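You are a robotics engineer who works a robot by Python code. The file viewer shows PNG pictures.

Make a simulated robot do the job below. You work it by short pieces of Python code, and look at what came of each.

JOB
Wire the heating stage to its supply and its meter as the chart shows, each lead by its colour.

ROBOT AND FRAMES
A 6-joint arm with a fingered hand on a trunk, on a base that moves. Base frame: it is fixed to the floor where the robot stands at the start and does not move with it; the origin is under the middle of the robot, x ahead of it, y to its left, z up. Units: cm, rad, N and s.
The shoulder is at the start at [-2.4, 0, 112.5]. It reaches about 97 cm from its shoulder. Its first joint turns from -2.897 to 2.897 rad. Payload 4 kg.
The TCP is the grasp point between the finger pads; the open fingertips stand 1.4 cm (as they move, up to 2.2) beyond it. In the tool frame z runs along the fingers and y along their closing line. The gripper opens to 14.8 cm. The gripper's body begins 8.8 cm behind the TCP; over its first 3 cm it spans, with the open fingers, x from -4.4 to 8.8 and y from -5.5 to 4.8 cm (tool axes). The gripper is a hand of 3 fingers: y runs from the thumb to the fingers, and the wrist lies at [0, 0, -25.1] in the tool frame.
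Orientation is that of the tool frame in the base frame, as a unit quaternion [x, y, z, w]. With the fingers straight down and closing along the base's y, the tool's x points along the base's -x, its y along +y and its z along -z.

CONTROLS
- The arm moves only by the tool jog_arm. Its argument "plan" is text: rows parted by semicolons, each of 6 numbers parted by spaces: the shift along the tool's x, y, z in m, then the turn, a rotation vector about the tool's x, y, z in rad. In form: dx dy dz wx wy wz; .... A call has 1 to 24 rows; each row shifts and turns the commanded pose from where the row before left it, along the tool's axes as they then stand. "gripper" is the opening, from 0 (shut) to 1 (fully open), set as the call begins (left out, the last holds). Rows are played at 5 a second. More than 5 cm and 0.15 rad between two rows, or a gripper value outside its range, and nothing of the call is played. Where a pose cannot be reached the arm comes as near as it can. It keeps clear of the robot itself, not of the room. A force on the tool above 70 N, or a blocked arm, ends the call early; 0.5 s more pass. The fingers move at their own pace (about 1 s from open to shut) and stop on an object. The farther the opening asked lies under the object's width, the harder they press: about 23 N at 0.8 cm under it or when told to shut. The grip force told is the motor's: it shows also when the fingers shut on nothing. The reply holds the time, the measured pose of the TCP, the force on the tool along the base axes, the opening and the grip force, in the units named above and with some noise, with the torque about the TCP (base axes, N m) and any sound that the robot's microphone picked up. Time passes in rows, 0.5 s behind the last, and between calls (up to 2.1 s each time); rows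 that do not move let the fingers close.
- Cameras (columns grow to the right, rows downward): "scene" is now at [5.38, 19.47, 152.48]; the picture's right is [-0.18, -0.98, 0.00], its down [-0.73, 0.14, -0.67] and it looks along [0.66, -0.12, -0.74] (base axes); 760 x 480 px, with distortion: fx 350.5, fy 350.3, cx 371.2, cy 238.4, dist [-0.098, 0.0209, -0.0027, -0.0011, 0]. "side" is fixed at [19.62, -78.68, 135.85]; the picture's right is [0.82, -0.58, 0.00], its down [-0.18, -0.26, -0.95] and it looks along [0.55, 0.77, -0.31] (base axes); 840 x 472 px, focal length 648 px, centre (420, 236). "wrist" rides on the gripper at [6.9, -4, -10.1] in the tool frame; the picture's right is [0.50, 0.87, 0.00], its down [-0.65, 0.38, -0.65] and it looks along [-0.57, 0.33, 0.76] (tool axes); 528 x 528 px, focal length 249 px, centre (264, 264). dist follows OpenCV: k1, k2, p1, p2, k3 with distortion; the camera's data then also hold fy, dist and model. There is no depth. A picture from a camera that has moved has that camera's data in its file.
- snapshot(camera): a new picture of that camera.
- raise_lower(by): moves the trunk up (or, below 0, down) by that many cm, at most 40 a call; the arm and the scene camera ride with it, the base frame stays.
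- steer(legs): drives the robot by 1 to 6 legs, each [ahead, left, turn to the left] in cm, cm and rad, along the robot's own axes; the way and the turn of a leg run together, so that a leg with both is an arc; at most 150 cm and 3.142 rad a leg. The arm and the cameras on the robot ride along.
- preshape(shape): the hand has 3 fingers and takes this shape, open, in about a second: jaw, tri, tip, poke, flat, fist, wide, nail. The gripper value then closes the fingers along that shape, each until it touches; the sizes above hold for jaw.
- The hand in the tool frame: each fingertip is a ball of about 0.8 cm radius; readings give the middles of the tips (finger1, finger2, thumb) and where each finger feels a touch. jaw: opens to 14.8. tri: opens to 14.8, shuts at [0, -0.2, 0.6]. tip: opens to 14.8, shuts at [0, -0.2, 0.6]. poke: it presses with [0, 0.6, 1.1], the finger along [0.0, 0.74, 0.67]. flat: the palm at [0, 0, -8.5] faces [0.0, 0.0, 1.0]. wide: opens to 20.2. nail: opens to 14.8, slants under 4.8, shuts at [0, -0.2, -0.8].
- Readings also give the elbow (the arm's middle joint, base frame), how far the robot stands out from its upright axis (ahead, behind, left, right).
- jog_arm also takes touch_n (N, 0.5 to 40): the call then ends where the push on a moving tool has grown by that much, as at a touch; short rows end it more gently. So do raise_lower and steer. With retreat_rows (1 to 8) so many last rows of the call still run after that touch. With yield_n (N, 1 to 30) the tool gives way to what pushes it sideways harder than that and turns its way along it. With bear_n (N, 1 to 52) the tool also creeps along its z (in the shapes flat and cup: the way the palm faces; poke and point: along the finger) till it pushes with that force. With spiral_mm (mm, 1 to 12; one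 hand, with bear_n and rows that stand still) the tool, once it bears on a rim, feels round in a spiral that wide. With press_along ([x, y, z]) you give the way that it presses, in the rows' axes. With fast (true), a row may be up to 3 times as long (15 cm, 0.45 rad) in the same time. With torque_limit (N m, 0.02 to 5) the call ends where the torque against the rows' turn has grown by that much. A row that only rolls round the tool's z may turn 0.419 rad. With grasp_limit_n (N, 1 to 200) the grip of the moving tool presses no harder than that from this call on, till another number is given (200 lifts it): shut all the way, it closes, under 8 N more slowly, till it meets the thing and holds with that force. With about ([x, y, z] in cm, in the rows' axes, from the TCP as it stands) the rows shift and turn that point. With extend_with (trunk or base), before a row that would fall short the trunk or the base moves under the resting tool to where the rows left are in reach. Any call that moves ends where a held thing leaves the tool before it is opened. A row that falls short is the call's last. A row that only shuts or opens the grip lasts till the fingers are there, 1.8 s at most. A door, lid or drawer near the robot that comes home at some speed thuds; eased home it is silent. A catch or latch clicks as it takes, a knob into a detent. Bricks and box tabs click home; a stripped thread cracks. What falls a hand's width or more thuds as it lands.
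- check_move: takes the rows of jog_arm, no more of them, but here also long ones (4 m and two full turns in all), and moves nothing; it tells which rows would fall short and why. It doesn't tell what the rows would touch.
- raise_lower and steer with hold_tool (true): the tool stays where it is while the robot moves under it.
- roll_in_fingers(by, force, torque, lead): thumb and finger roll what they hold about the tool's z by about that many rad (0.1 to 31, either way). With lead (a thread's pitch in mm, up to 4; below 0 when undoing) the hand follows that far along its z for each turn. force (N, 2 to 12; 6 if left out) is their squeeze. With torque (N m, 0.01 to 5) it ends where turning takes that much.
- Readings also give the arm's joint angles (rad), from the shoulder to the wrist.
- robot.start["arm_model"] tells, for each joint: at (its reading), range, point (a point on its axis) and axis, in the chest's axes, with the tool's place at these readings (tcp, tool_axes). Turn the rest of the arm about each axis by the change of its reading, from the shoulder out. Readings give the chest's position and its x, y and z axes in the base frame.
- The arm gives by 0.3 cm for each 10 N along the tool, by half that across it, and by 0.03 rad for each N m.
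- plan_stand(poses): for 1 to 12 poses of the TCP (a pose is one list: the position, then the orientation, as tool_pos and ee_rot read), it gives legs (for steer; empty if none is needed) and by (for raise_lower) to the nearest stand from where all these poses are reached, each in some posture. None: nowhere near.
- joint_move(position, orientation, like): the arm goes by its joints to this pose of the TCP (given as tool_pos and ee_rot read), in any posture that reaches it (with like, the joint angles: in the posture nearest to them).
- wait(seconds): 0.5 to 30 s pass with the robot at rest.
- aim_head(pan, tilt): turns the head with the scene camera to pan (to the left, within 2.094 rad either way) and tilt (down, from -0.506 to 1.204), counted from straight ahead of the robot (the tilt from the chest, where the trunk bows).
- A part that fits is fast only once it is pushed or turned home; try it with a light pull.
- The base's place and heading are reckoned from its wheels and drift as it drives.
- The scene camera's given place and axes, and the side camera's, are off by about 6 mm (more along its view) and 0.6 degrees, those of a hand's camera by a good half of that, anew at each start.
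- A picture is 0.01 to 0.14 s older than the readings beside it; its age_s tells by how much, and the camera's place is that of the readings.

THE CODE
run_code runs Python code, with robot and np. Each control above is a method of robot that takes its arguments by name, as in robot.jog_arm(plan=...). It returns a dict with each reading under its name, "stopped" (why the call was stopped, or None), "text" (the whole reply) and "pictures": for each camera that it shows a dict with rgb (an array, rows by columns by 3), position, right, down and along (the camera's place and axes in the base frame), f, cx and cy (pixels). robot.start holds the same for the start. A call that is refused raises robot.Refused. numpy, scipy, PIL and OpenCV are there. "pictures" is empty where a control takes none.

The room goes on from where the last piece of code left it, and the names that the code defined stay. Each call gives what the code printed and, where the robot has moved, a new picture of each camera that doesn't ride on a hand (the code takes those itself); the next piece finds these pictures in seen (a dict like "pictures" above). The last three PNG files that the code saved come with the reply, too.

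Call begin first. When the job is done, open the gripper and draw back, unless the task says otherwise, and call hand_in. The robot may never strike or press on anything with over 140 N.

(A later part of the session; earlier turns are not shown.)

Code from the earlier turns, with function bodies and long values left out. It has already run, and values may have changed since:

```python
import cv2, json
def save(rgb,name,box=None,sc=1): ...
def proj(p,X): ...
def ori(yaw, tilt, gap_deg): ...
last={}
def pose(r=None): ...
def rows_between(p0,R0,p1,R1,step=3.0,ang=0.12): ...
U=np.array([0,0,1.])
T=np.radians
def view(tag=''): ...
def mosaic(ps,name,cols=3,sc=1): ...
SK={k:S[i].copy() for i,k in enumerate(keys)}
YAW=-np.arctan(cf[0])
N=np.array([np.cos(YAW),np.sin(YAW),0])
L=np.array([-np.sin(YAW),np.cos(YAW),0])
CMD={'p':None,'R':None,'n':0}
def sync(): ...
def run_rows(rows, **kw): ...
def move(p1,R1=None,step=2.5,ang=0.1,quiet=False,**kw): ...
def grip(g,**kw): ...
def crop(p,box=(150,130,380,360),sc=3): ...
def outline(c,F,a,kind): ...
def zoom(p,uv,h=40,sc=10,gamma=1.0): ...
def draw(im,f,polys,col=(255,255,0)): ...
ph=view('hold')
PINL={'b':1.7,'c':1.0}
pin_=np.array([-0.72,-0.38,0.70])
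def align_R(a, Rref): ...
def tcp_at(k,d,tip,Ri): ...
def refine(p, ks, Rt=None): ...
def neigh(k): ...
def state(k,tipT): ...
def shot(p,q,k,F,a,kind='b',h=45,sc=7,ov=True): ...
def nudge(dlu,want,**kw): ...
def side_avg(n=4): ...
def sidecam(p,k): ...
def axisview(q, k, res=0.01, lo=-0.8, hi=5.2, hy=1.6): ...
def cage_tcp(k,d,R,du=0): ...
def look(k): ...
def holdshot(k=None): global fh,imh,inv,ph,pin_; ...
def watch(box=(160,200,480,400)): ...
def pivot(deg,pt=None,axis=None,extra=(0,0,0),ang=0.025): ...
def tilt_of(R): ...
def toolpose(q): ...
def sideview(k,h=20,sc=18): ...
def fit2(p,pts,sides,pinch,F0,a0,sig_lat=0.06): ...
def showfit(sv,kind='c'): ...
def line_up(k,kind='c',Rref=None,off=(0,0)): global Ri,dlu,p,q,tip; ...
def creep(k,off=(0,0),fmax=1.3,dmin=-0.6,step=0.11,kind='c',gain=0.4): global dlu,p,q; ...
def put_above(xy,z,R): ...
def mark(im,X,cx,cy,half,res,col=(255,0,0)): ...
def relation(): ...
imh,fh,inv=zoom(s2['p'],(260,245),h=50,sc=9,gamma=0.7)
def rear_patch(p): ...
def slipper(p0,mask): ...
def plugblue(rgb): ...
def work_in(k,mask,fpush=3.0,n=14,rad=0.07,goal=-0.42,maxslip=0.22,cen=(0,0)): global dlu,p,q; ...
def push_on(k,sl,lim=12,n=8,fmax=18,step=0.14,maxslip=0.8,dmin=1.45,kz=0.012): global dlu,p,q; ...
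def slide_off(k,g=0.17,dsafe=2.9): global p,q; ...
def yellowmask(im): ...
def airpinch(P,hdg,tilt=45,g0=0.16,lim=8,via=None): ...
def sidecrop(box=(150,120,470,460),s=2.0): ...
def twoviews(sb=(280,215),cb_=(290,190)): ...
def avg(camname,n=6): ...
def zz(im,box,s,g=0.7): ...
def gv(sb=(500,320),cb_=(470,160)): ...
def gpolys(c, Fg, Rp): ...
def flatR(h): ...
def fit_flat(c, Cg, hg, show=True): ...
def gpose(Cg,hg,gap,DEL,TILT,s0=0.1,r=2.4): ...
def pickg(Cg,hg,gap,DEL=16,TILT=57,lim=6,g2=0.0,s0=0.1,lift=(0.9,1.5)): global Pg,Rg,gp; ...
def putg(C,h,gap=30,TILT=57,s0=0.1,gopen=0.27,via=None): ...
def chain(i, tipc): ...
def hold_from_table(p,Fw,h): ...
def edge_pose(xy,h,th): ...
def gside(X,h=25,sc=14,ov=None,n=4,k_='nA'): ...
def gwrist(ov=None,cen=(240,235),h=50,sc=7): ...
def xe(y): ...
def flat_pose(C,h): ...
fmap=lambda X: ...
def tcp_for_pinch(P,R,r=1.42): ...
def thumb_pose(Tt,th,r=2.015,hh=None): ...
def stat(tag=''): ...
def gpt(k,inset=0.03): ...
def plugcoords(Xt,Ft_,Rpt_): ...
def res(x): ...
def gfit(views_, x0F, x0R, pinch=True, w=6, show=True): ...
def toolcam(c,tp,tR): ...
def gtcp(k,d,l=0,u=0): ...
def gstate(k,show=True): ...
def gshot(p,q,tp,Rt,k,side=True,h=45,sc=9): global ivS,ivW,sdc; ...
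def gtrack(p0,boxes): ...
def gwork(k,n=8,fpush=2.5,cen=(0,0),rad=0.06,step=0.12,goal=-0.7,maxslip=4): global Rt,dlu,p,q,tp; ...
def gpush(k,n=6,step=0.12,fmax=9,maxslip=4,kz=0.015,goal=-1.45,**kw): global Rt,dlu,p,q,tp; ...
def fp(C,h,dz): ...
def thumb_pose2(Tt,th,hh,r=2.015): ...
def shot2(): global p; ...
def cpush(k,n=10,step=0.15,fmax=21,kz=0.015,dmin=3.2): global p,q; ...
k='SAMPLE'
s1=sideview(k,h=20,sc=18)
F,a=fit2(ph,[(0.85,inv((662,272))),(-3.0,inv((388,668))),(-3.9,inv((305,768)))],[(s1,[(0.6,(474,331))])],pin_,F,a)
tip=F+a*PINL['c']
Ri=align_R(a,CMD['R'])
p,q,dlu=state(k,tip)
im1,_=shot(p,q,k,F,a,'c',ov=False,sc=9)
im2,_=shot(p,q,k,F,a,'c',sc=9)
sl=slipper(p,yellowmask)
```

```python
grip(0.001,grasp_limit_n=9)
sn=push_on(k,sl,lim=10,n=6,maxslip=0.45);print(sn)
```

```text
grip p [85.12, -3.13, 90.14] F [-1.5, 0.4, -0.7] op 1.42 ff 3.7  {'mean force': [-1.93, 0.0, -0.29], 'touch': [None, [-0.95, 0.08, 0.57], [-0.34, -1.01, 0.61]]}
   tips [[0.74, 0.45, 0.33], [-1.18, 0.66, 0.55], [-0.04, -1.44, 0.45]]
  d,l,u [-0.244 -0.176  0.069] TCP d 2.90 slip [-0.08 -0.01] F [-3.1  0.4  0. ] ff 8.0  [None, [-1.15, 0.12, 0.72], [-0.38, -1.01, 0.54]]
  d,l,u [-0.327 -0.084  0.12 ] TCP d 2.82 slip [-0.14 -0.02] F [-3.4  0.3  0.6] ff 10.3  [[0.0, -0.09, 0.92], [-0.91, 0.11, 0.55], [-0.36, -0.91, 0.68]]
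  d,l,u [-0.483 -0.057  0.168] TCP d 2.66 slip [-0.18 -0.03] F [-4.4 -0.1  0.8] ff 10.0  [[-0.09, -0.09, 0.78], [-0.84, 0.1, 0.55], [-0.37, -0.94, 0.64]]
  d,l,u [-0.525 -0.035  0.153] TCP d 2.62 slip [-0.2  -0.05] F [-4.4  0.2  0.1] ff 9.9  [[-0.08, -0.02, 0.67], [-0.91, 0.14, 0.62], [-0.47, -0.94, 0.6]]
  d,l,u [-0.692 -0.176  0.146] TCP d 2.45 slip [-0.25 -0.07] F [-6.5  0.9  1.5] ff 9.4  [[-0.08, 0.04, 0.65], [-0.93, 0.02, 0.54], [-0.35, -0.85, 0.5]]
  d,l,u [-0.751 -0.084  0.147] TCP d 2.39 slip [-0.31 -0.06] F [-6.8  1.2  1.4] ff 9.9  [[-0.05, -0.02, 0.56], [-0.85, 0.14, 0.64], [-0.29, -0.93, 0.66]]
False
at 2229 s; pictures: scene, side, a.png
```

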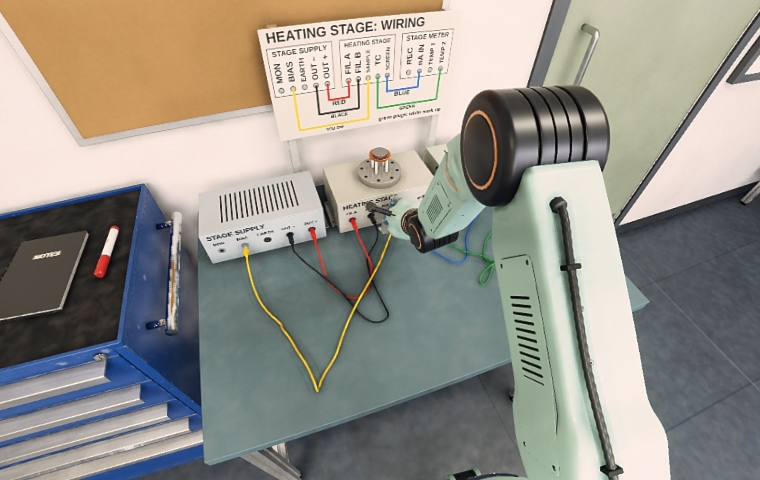

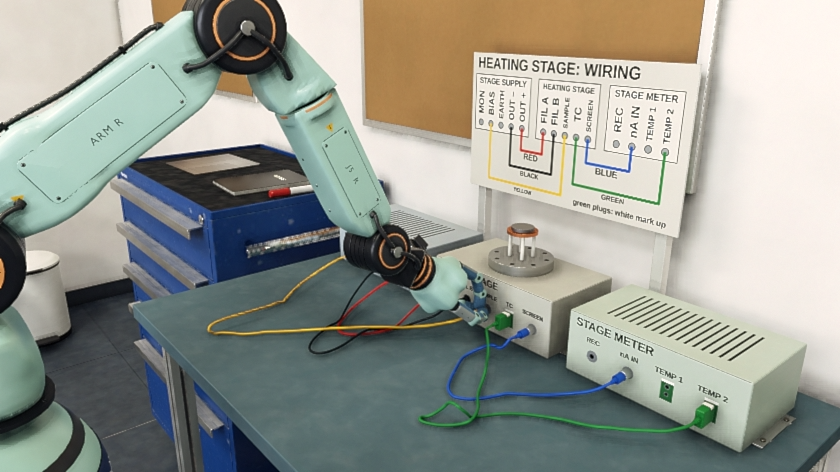

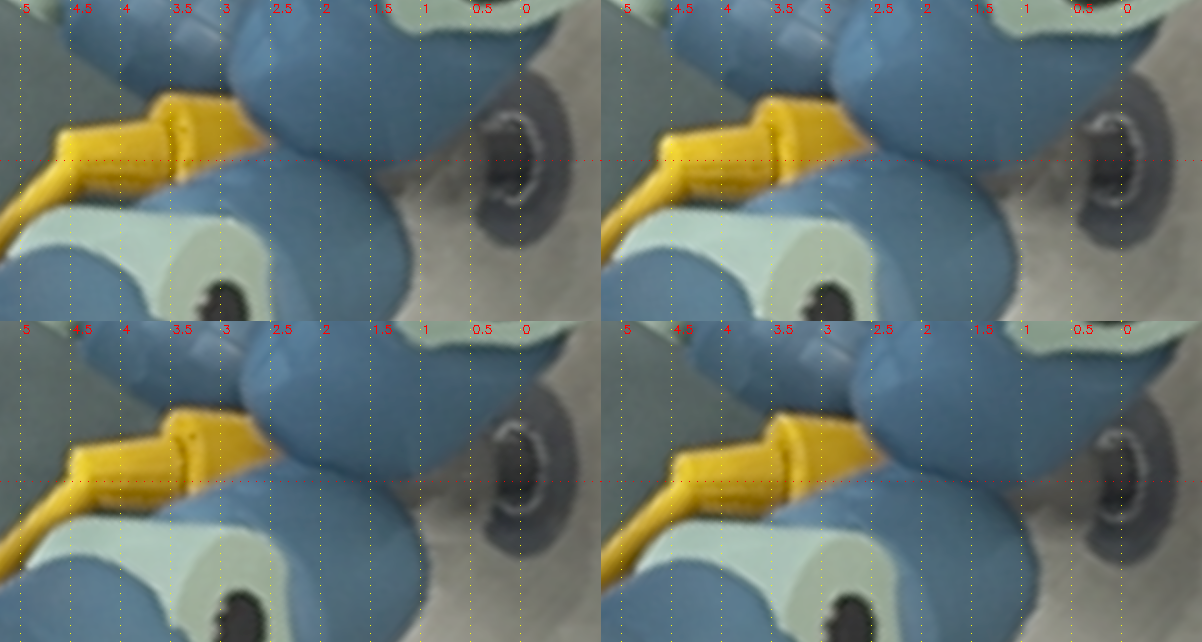

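```python
sn=push_on(k,sl,lim=13,n=5,maxslip=0.6,fmax=15,dmin=1.8);print(sn)
```

```text
d,l,u [-0.901 -0.134  0.3  ] TCP d 2.24 slip [-0.41 -0.07] F [-8.8  0.8  1.3] ff 12.7  [None, [-1.07, -0.06, 0.73], [-0.37, -0.8, 0.62]]
  d,l,u [-1.17  -0.044  0.305] TCP d 1.97 slip [-0.73 -0.16] F [-6.1  0.2  2.8] ff 6.9  [None, [-0.93, 0.26, 1.02], [-0.33, -0.94, 0.67]]
False
at 2231 s; pictures: scene, side, a.png
```

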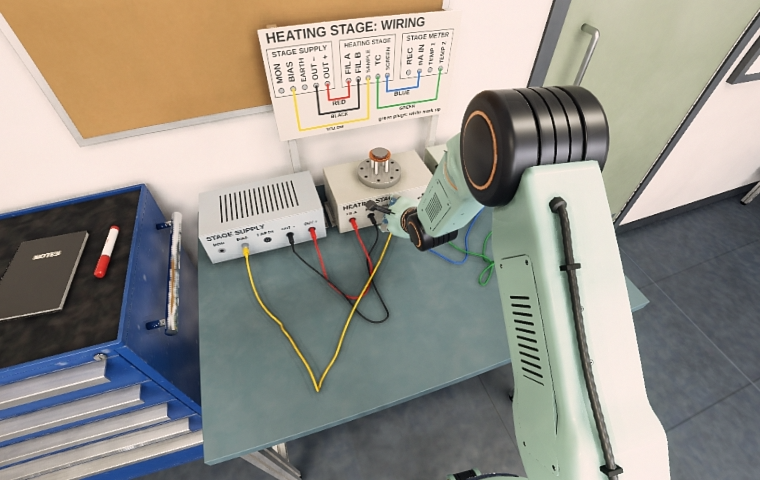

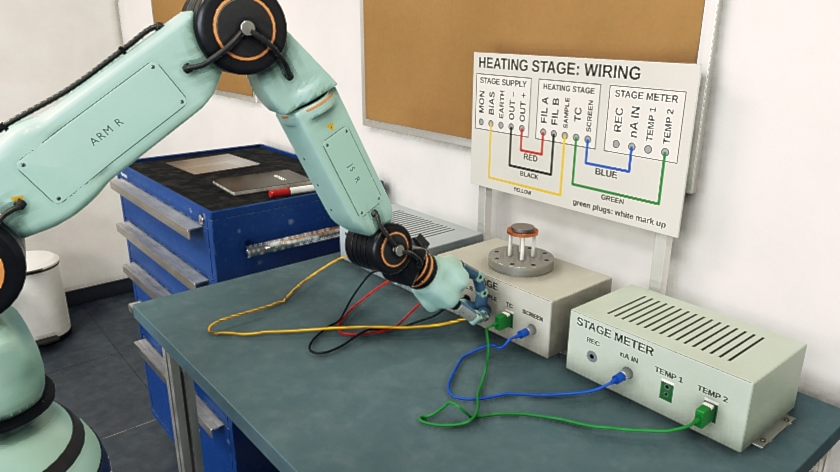

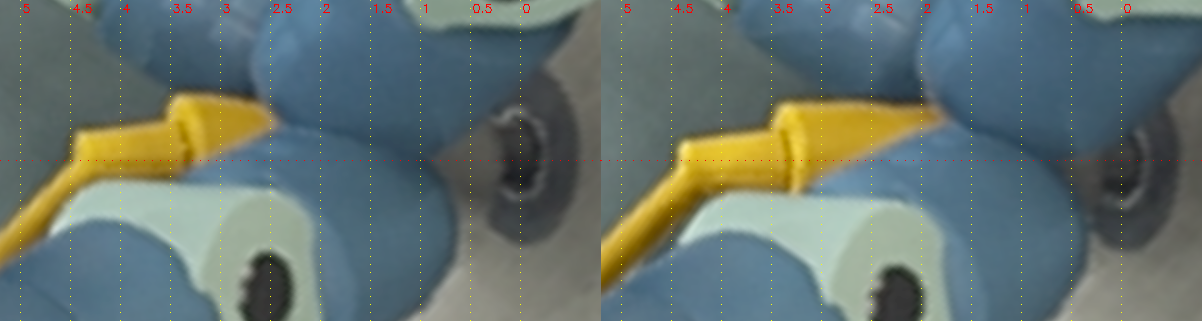

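```python
sync();move(CMD['p']-N*0.15,step=0.15,quiet=True)
run_rows([[0]*6]*3,grasp_limit_n=1);print('relaxed',last['force'],last['finger_force'])
for i in range(3):
    r=run_rows(rows_between(CMD['p'],CMD['R'],CMD['p']-N*0.2,CMD['R'],0.2));print('  back',np.array(r['force']).round(1),r['finger_force'],(SK[k]-pose()[0])@N)
    if np.array(r['force'])@N>1.5: break
run_rows([[0]*6]*3,gripper=0.125,grasp_limit_n=200);sync()
p,q=look(k);a1=axisview(q,k)
move(CMD['p']-N*1.0,step=0.3,quiet=True)
p,q=look(k);a2=axisview(q,k)
mosaic([a1,a2],'a.png',2)
```

```text
relaxed [-4.0, 0.5, 2.9] 1.3
  back [-0.4  1.6  2.4] 0.7 2.1014539921178548
  back [1.  0.2 2.5] 1.3 2.2854288105017795
  back [1.3 1.6 2.7] 0.7 2.4502054523988535
TCP d,l,u [ 2.482 -0.079  1.072] F [-0.076  0.186 -0.22 ] ff 0.1 tips [[1.51, 0.95, 0.63], [-1.47, 0.94, 0.55], [-0.02, -1.86, 0.6]] None
TCP d,l,u [ 3.533 -0.079  1.24 ] F [-0.309  0.294 -0.23 ] ff 0.1 tips [[1.51, 0.95, 0.63], [-1.47, 0.94, 0.55], [-0.02, -1.86, 0.6]] None
at 2237 s; pictures: scene, side, a.png
```

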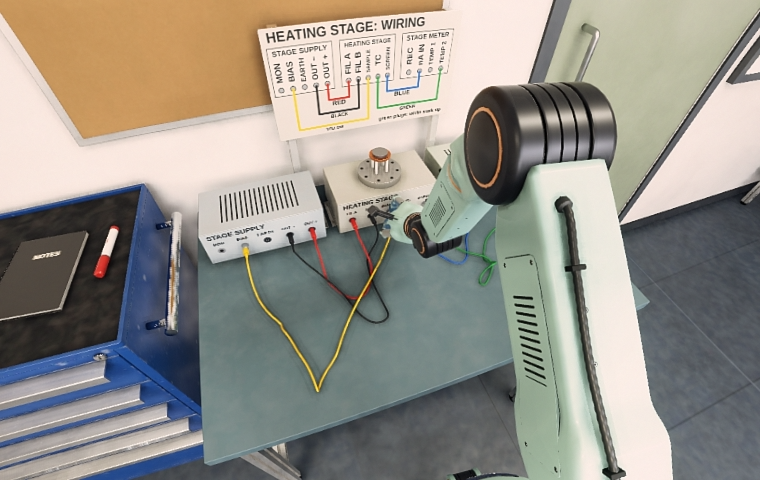

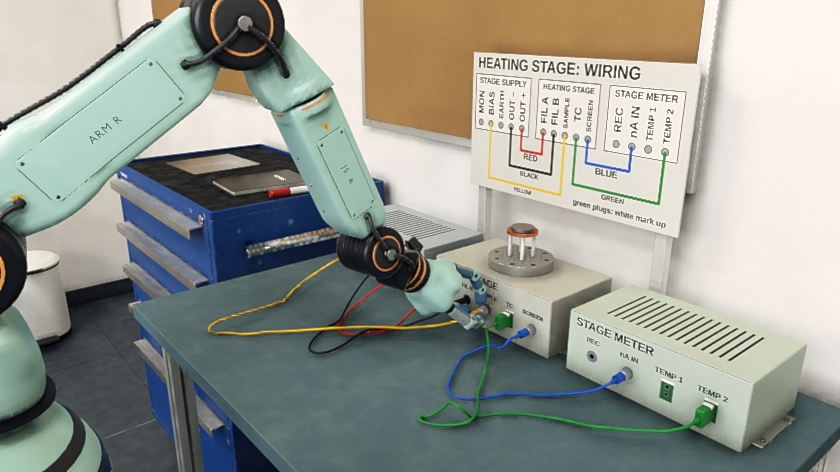

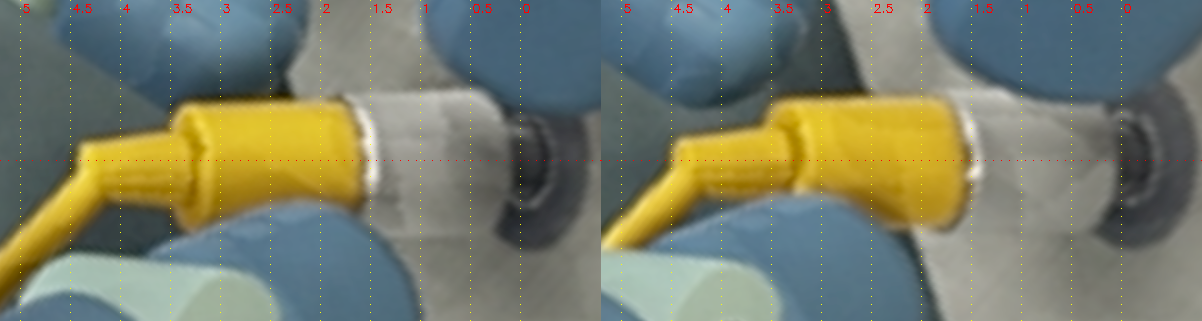

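```python
Rc=ori(YAW,T(66),30);Pc=cage_tcp(k,3.8,Rc,0.28)
move(CMD['p']-N*0.5,step=0.3,quiet=True)
move(Pc,Rc,step=0.25,ang=0.04,gripper=0.155,touch_n=3)
ims=[]
acc=[]
for i in range(3):
    p=view();q,tp,Rt,used=refine(p,neigh(k));acc.append(tp-Pc)
print(used,np.round(acc,2),last['mean force'],last.get('touch'));ims.append(axisview(q,k))
e=np.mean(acc,0)
if np.linalg.norm(e)>0.08: move(CMD['p']-e*0.7,quiet=True)
grip(0.0,grasp_limit_n=13)
p,q=look(k);ims.append(axisview(q,k))
mosaic(ims,'a.png',2)
sd=sidecam(side_avg(5),k);im,f2,_=zoom(sd,proj(sd,SK[k]-N*2),20,18,0.8);draw(im,f2,outline(sd,SK[k]-N*0.42,N,'c'));save(im,'b.png')
```

```text
err 0.13/0.008 p [83.7, -2.98, 89.56] F [-0.9, -0.2, 0.3] op 2.3 ff 0.1  
[] [[-0.04  0.09  0.06]
 [-0.04  0.09  0.07]
 [-0.04  0.09  0.07]] [0.01, 0.08, -0.17] None
grip p [83.76, -2.99, 89.69] F [-2.1, 0.0, 0.7] op 0.22 ff 4.4  {'mean force': [-0.4, 0.03, 0.27], 'touch': [[0.03, 0.07, 0.83], [-0.73, 0.21, 0.76], [-0.21, -0.35, 0.76]]}
   tips [[0.49, 0.33, 0.57], [-0.86, 0.62, 0.64], [0.0, -0.87, 0.65]]
TCP d,l,u [4.296 0.048 0.613] F [-1.115  0.515  1.17 ] ff 5.2 tips [[0.51, 0.23, 0.47], [-0.86, 0.62, 0.64], [0.0, -0.87, 0.65]] [[0.11, 0.12, 0.79], [-0.67, 0.2, 0.74], [-0.2, -0.39, 0.67]]
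at 2244 s; pictures: scene, side, a.png, b.png
```

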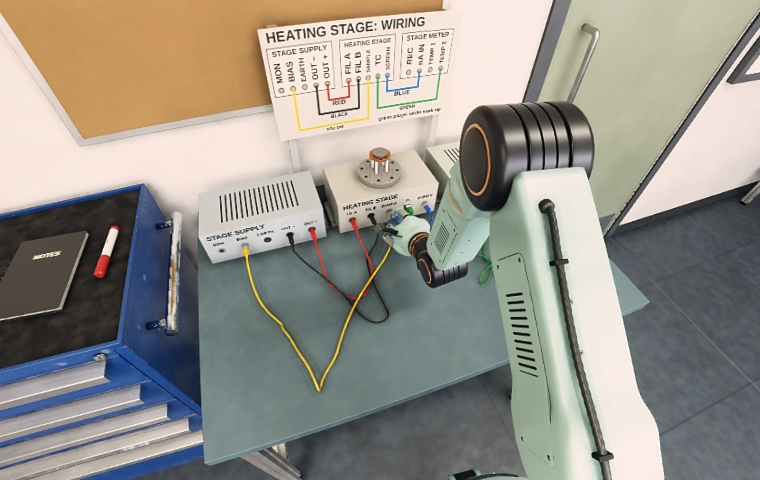

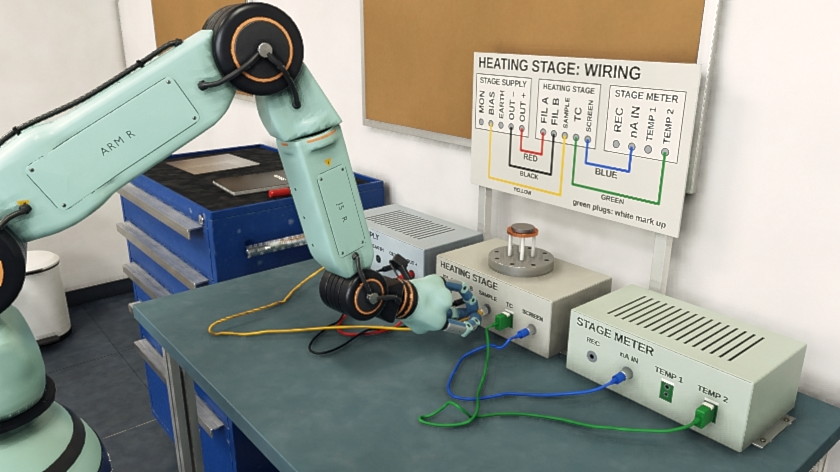

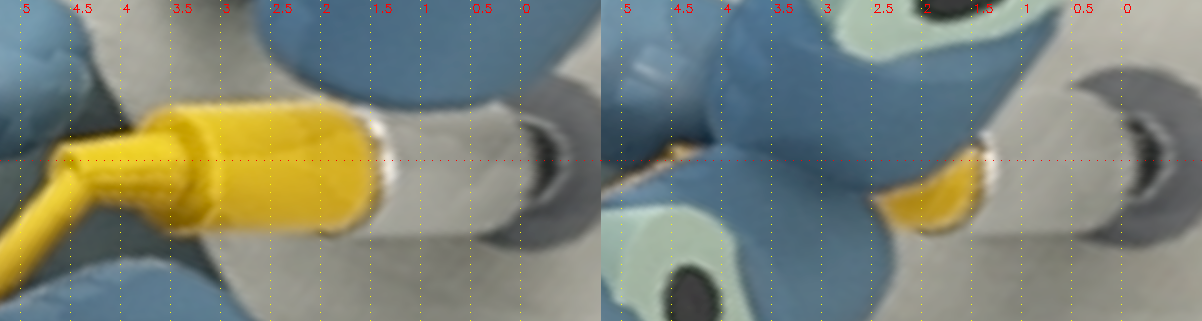

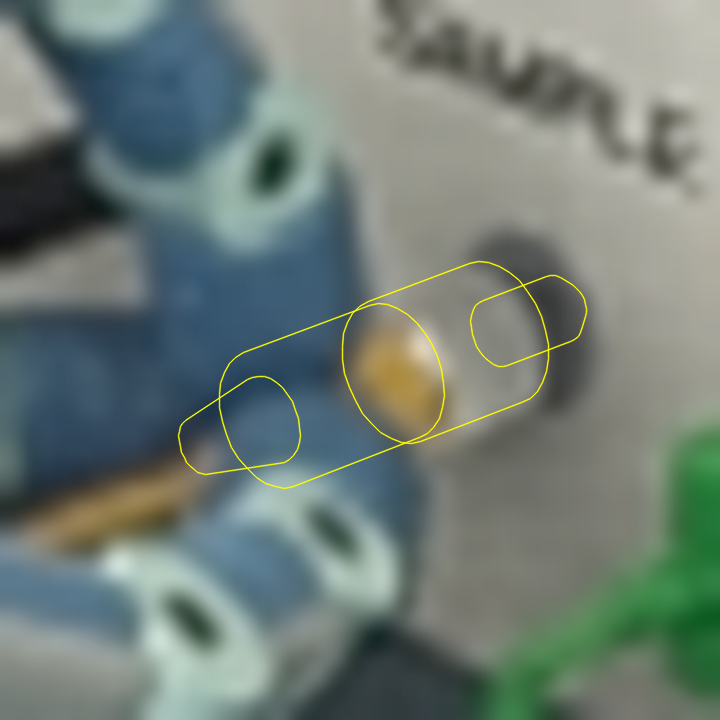

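```python
run_rows([[0]*6]*2,grasp_limit_n=15);print(last['finger_force'],last['force'])
sn=cpush(k,n=10,step=0.14,fmax=17,kz=0.03,dmin=3.3);print(sn)
```

```text
5.4 [-0.8, 0.0, 1.2]
TCP [4.28 0.04 0.62] F [-2.2  1.4 -0.2] ff 5.2  [[0.07, 0.08, 0.78], [-0.68, 0.2, 0.82], [-0.22, -0.43, 0.68]]
TCP [4.26 0.06 0.6 ] F [-3.8 -0.3  1.9] ff 4.3  [[0.11, 0.1, 0.78], [-0.57, 0.22, 0.81], [-0.21, -0.37, 0.71]]
TCP [4.23 0.06 0.65] F [-8.  -0.7  0.5] ff 4.8  [[0.09, 0.1, 0.75], [-0.7, 0.3, 0.85], [-0.18, -0.39, 0.7]]
TCP [ 4.21 -0.05  0.64] F [-8.4 -0.1  0.6] ff 4.6  [[0.21, 0.05, 0.68], [-0.69, 0.31, 0.84], [-0.23, -0.36, 0.71]]
TCP [ 4.19 -0.04  0.56] F [-11.6  -1.    0.9] ff 5.0  [[0.06, -0.07, 0.69], [-0.67, 0.34, 0.98], [-0.17, -0.52, 0.73]]
TCP [ 4.17 -0.07  0.58] F [-14.8  -0.1   0.9] ff 4.8  [[0.13, -0.03, 0.64], [-0.72, 0.35, 0.99], [-0.2, -0.47, 0.78]]
TCP [ 4.16 -0.2   0.57] F [-15.1  -0.1   0.9] ff 5.0  [None, [-0.7, 0.29, 0.96], [-0.16, -0.46, 0.78]]
TCP [ 4.02 -0.09  0.68] F [-18.6  -1.    1.2] ff 4.9  [None, [-0.74, 0.24, 0.97], [-0.03, -0.54, 0.77]]
False
at 2248 s; pictures: scene, side, a.png
```

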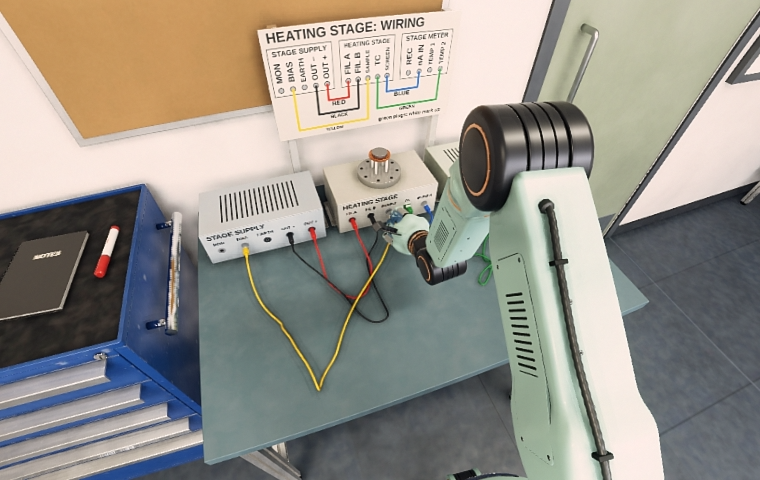

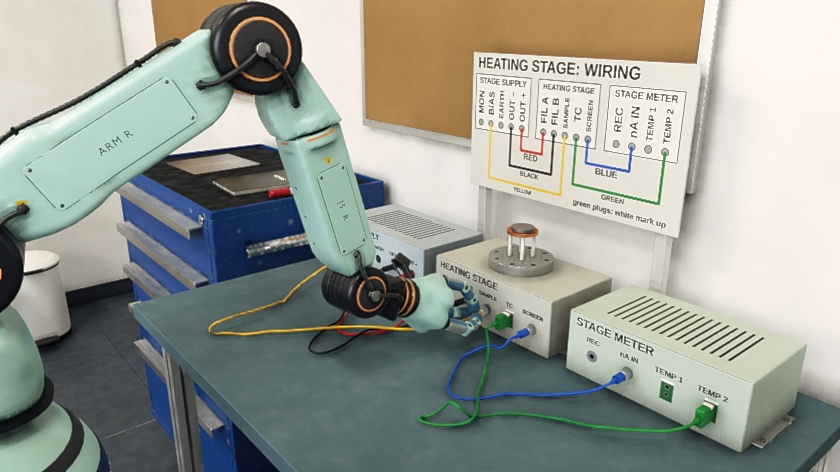

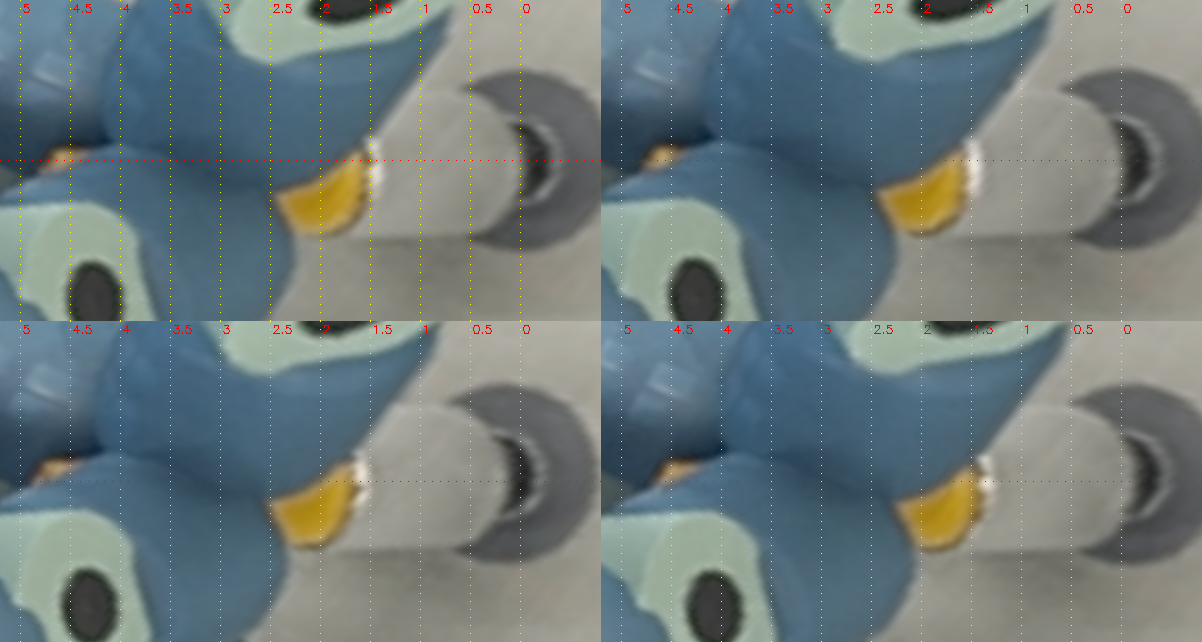

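```python
move(CMD['p']-N*0.5,step=0.2,quiet=True)
def sidechk(k,gap=0.42):
    sd=sidecam(side_avg(6),k);im,f2,_=zoom(sd,proj(sd,SK[k]-N*1.5),16,20,0.8);draw(im,f2,outline(sd,SK[k]-N*gap,N,'c'));return im
def wchk(k,gap=0.42):
    global p,q
    p,q=look(k);im,f2,_=zoom(p,proj(q,SK[k]-N*1.2),32,10,0.8);draw(im,f2,outline(q,SK[k]-N*gap,N,'c'))
    u=f2(proj(q,SK[k]));cv2.circle(im,tuple(int(v) for v in np.ravel(u)),3,(255,0,0),-1);return im
ims=[wchk(k),sidechk(k)]
move(CMD['p']+U*0.15,quiet=True)
ims+=[wchk(k),sidechk(k)]
mosaic(ims,'a.png',2)
```

```text
TCP d,l,u [ 4.127 -0.104  0.68 ] F [-10.421  -0.835   2.22 ] ff 4.5 tips [[0.42, 0.17, 0.47], [-0.97, 0.48, 0.57], [0.07, -0.85, 0.6]] [None, [-0.66, 0.24, 0.97], [-0.05, -0.42, 0.79]]
TCP d,l,u [ 4.128 -0.152  0.728] F [-9.545 -0.108 -0.14 ] ff 5.6 tips [[0.42, 0.17, 0.47], [-0.97, 0.48, 0.57], [0.07, -0.85, 0.6]] [None, [-0.74, 0.37, 0.99], [-0.07, -0.47, 0.63]]
at 2250 s; pictures: scene, side, a.png
```

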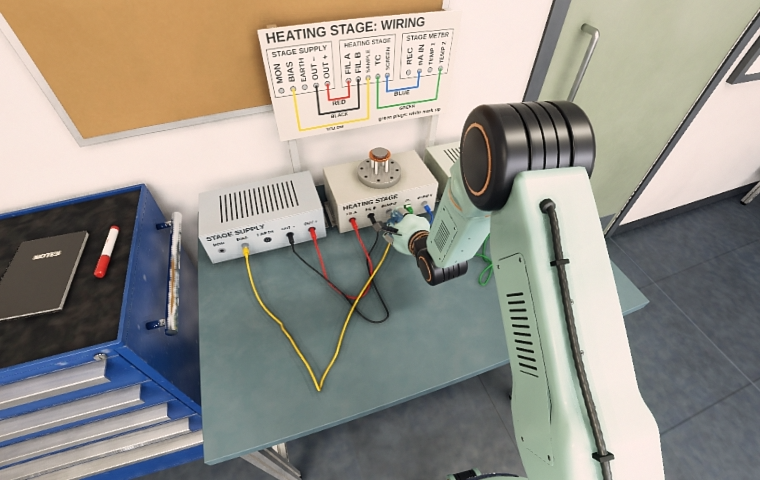

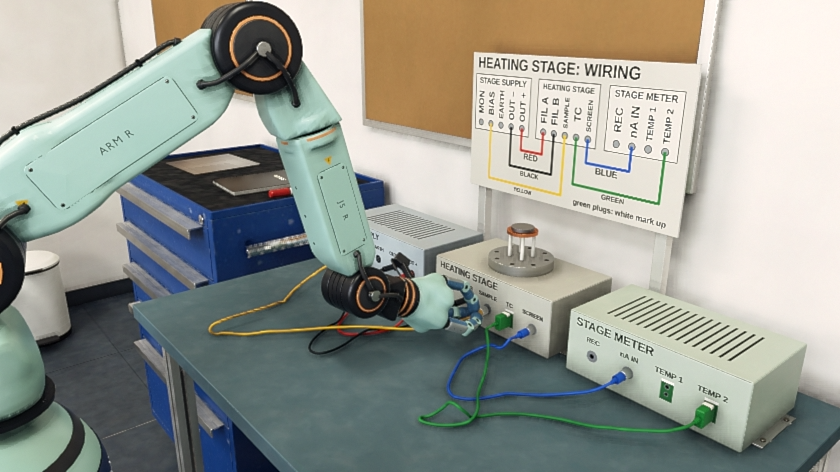

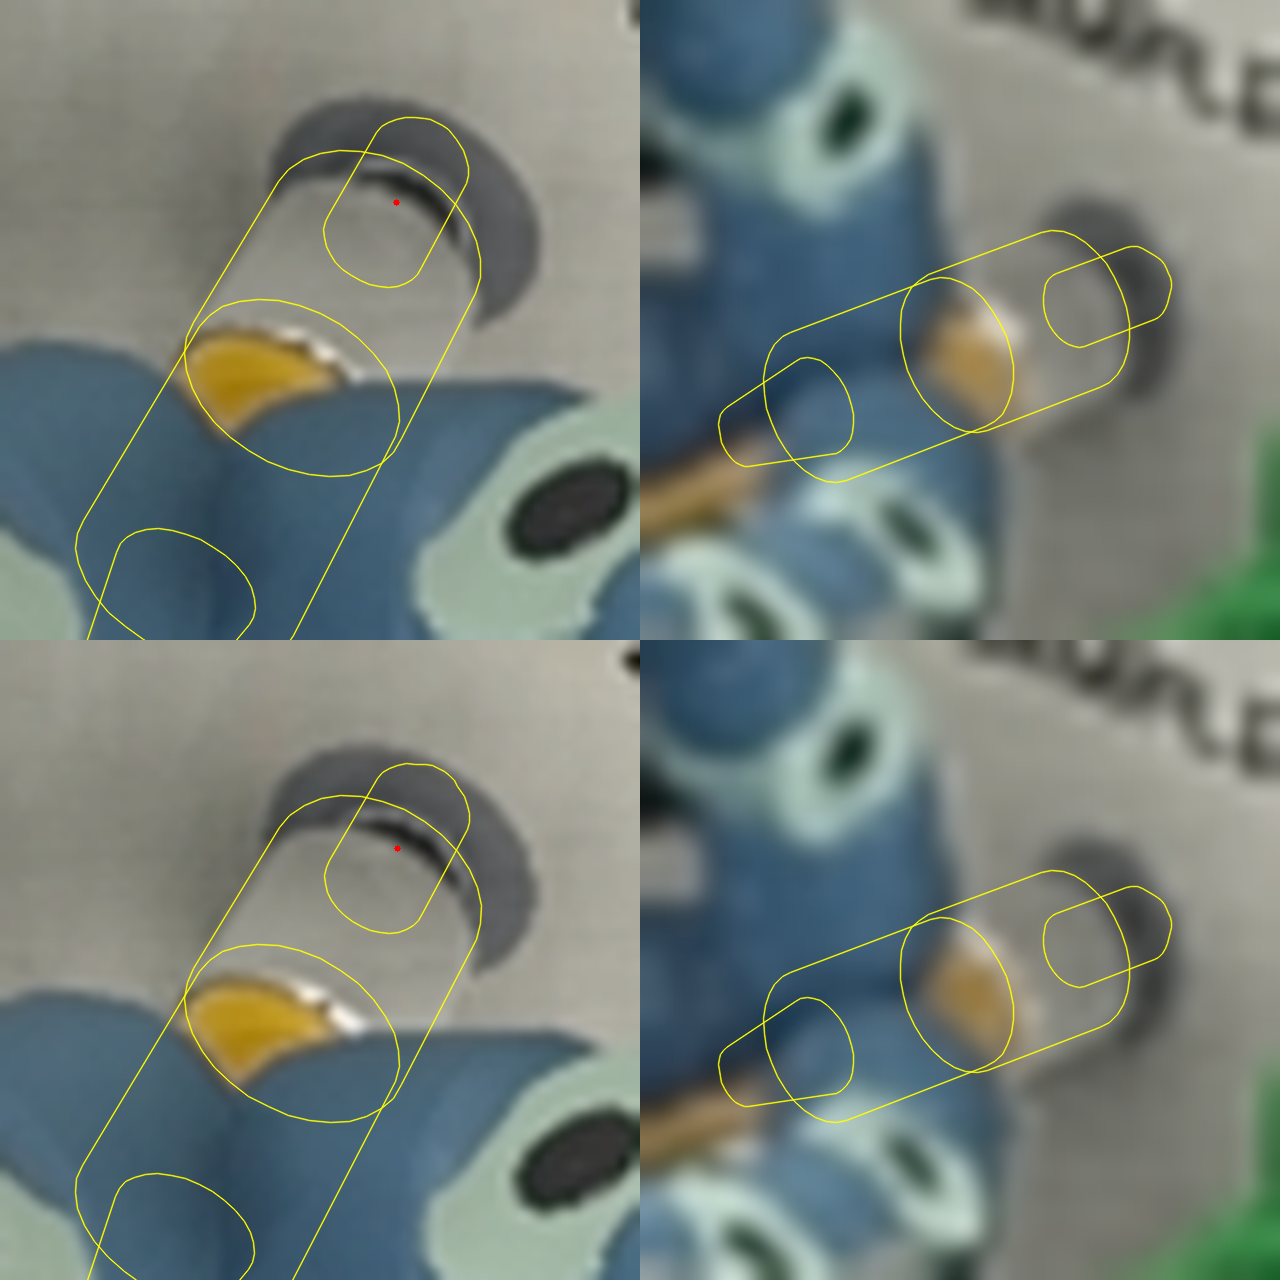

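```python
move(CMD['p']-N*0.2,step=0.2,quiet=True)
move(CMD['p']+U*0.14+L*0.1,quiet=True)
ims=[wchk(k),sidechk(k)]
move(CMD['p']+U*0.12+L*0.08,quiet=True)
ims+=[wchk(k),sidechk(k)]
mosaic(ims,'a.png',2)
```

```text
TCP d,l,u [ 4.104 -0.053  0.889] F [-5.967 -1.479 -0.6  ] ff 15.2 tips [[0.31, 0.25, 0.4], [-0.97, 0.48, 0.57], [0.01, -0.77, 0.54]] [None, [-0.78, 0.18, 1.14], [-0.19, -0.51, 0.92]]
TCP d,l,u [4.166 0.012 0.967] F [-5.423 -2.111 -0.65 ] ff 15.1 tips [[0.31, 0.25, 0.4], [-0.97, 0.48, 0.57], [0.01, -0.77, 0.54]] [None, [-0.78, 0.22, 1.23], [-0.2, -0.53, 0.74]]
at 2253 s; pictures: scene, side, a.png
```

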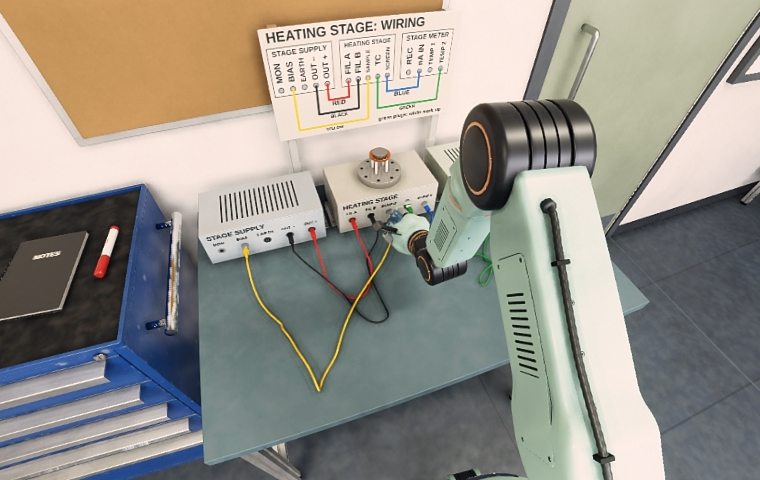

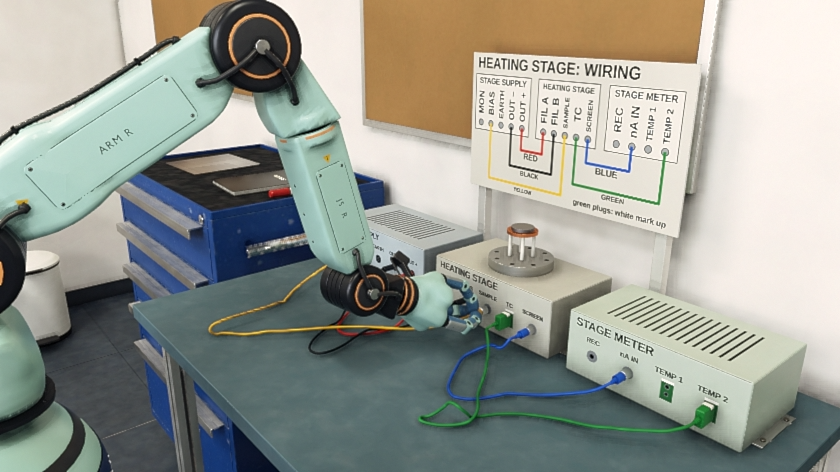

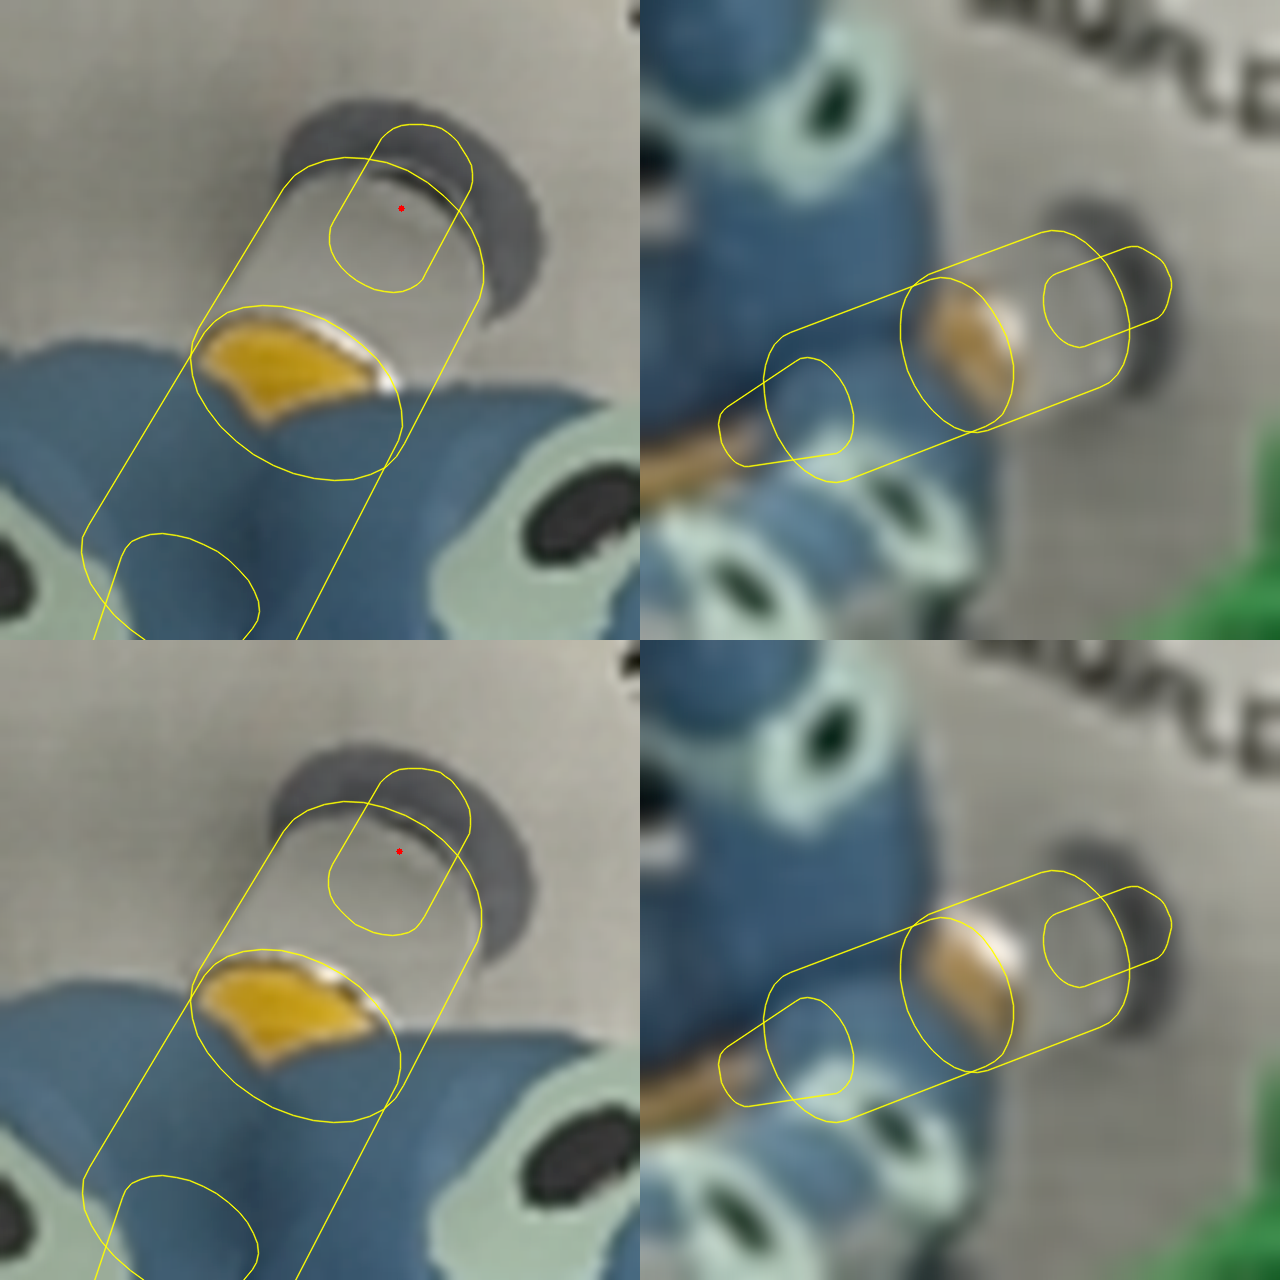

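```python
move(CMD['p']-L*0.04,quiet=True)
sn=cpush(k,n=8,step=0.14,fmax=18,kz=0.008,dmin=3.3);print(sn)
```

```text
TCP [4.13 0.1  1.08] F [-9.7 -2.4  0. ] ff 15.7  [None, [-0.75, 0.24, 1.18], None]
TCP [ 4.04 -0.04  1.03] F [-10.5  -1.8  -0.3] ff 15.0  [None, [-0.78, 0.17, 1.25], None]
TCP [ 4.01 -0.01  1.02] F [-11.   -1.5   0.5] ff 15.2  [None, [-0.8, 0.25, 1.15], None]
TCP [ 3.72 -0.04  0.99] F [-10.7  -1.1   0.8] ff 14.4 snap [None, [-0.82, 0.18, 1.24], None]
True
at 2255 s; pictures: scene, side, a.png
```

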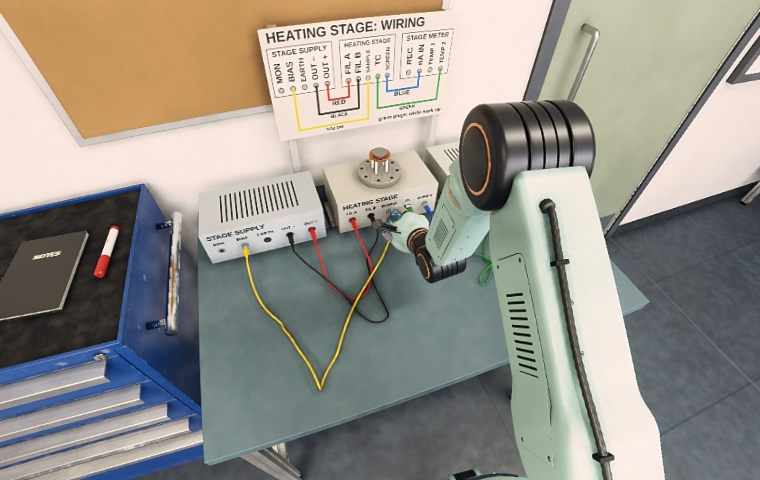

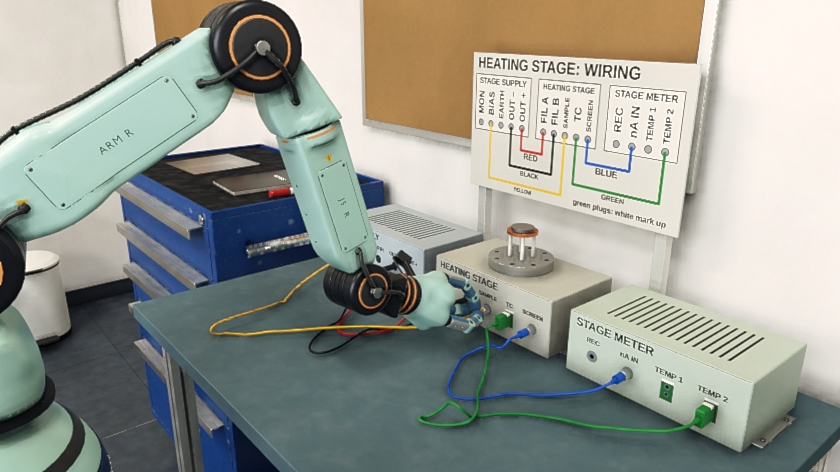

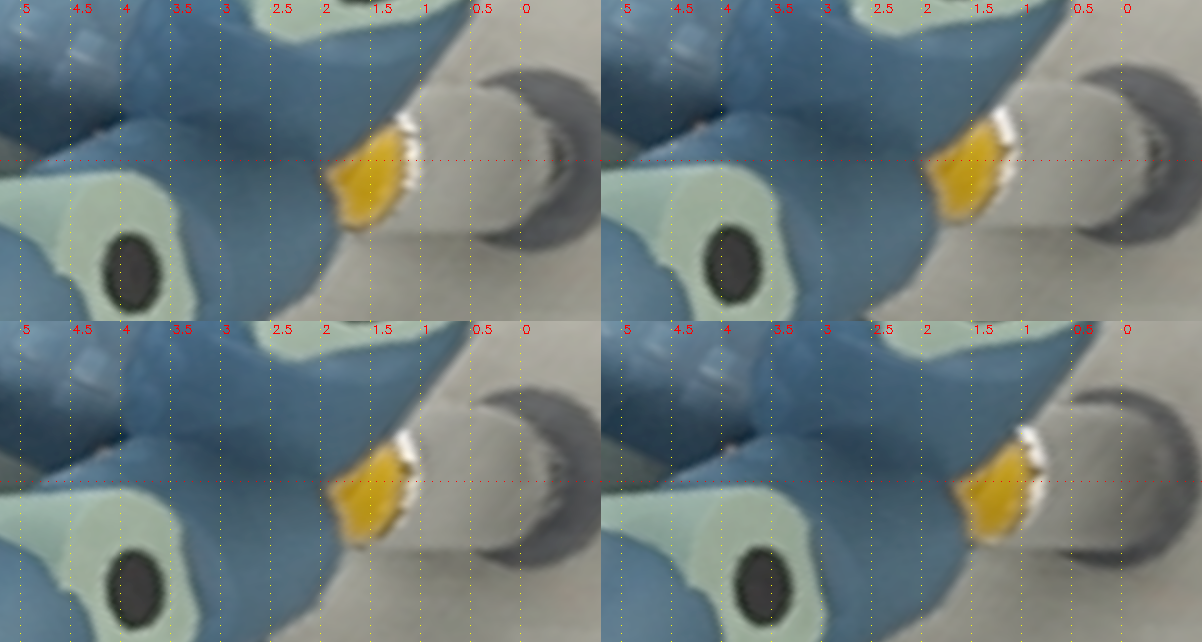

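```python
cpush(k,n=1,step=0.13,kz=0.008)
move(CMD['p']-N*0.35,step=0.12,quiet=True)
grip(0.15,grasp_limit_n=200);sync()
move(CMD['p']-N*1.5+U*0.5,step=0.4,quiet=True)
move(CMD['p']-N*1.0+U*3.5,ori(YAW,T(50),30),step=0.6,ang=0.06)
grip(0.4)
p,q=look(k);save(axisview(q,k),'a.png',None,1.5)
save(crop(p,(0,0,528,528),2),'b.png')
```

```text
TCP [ 3.72 -0.05  0.99] F [-10.3  -0.7   0.3] ff 15.0  [None, [-0.77, 0.18, 1.23], None]
grip p [84.5, -2.99, 90.01] F [-0.1, 0.0, -0.2] op 2.29 ff 0.0  {'mean force': [-1.26, -0.45, 0.31]}
   tips [[1.58, 0.94, 0.52], [-1.71, 0.97, 0.6], [0.01, -1.96, 0.57]]
err 0.17/0.003 p [82.04, -3.33, 94.07] F [0.6, 0.0, -0.2] op 2.22 ff 0.0  
grip p [82.04, -3.32, 94.04] F [-0.1, -0.1, -0.1] op 5.91 ff 0.1  {'mean force': [0.0, -0.08, -0.14]}
   tips [[3.16, 1.9, 0.61], [-3.27, 1.97, 0.65], [0.01, -3.83, 0.58]]
TCP d,l,u [ 6.067 -0.134  4.996] F [ 0.03  -0.133 -0.13 ] ff 0.1 tips [[3.33, 1.87, 0.63], [-3.27, 1.97, 0.65], [0.01, -3.83, 0.58]] None
at 2261 s; pictures: scene, side, a.png, b.png
```

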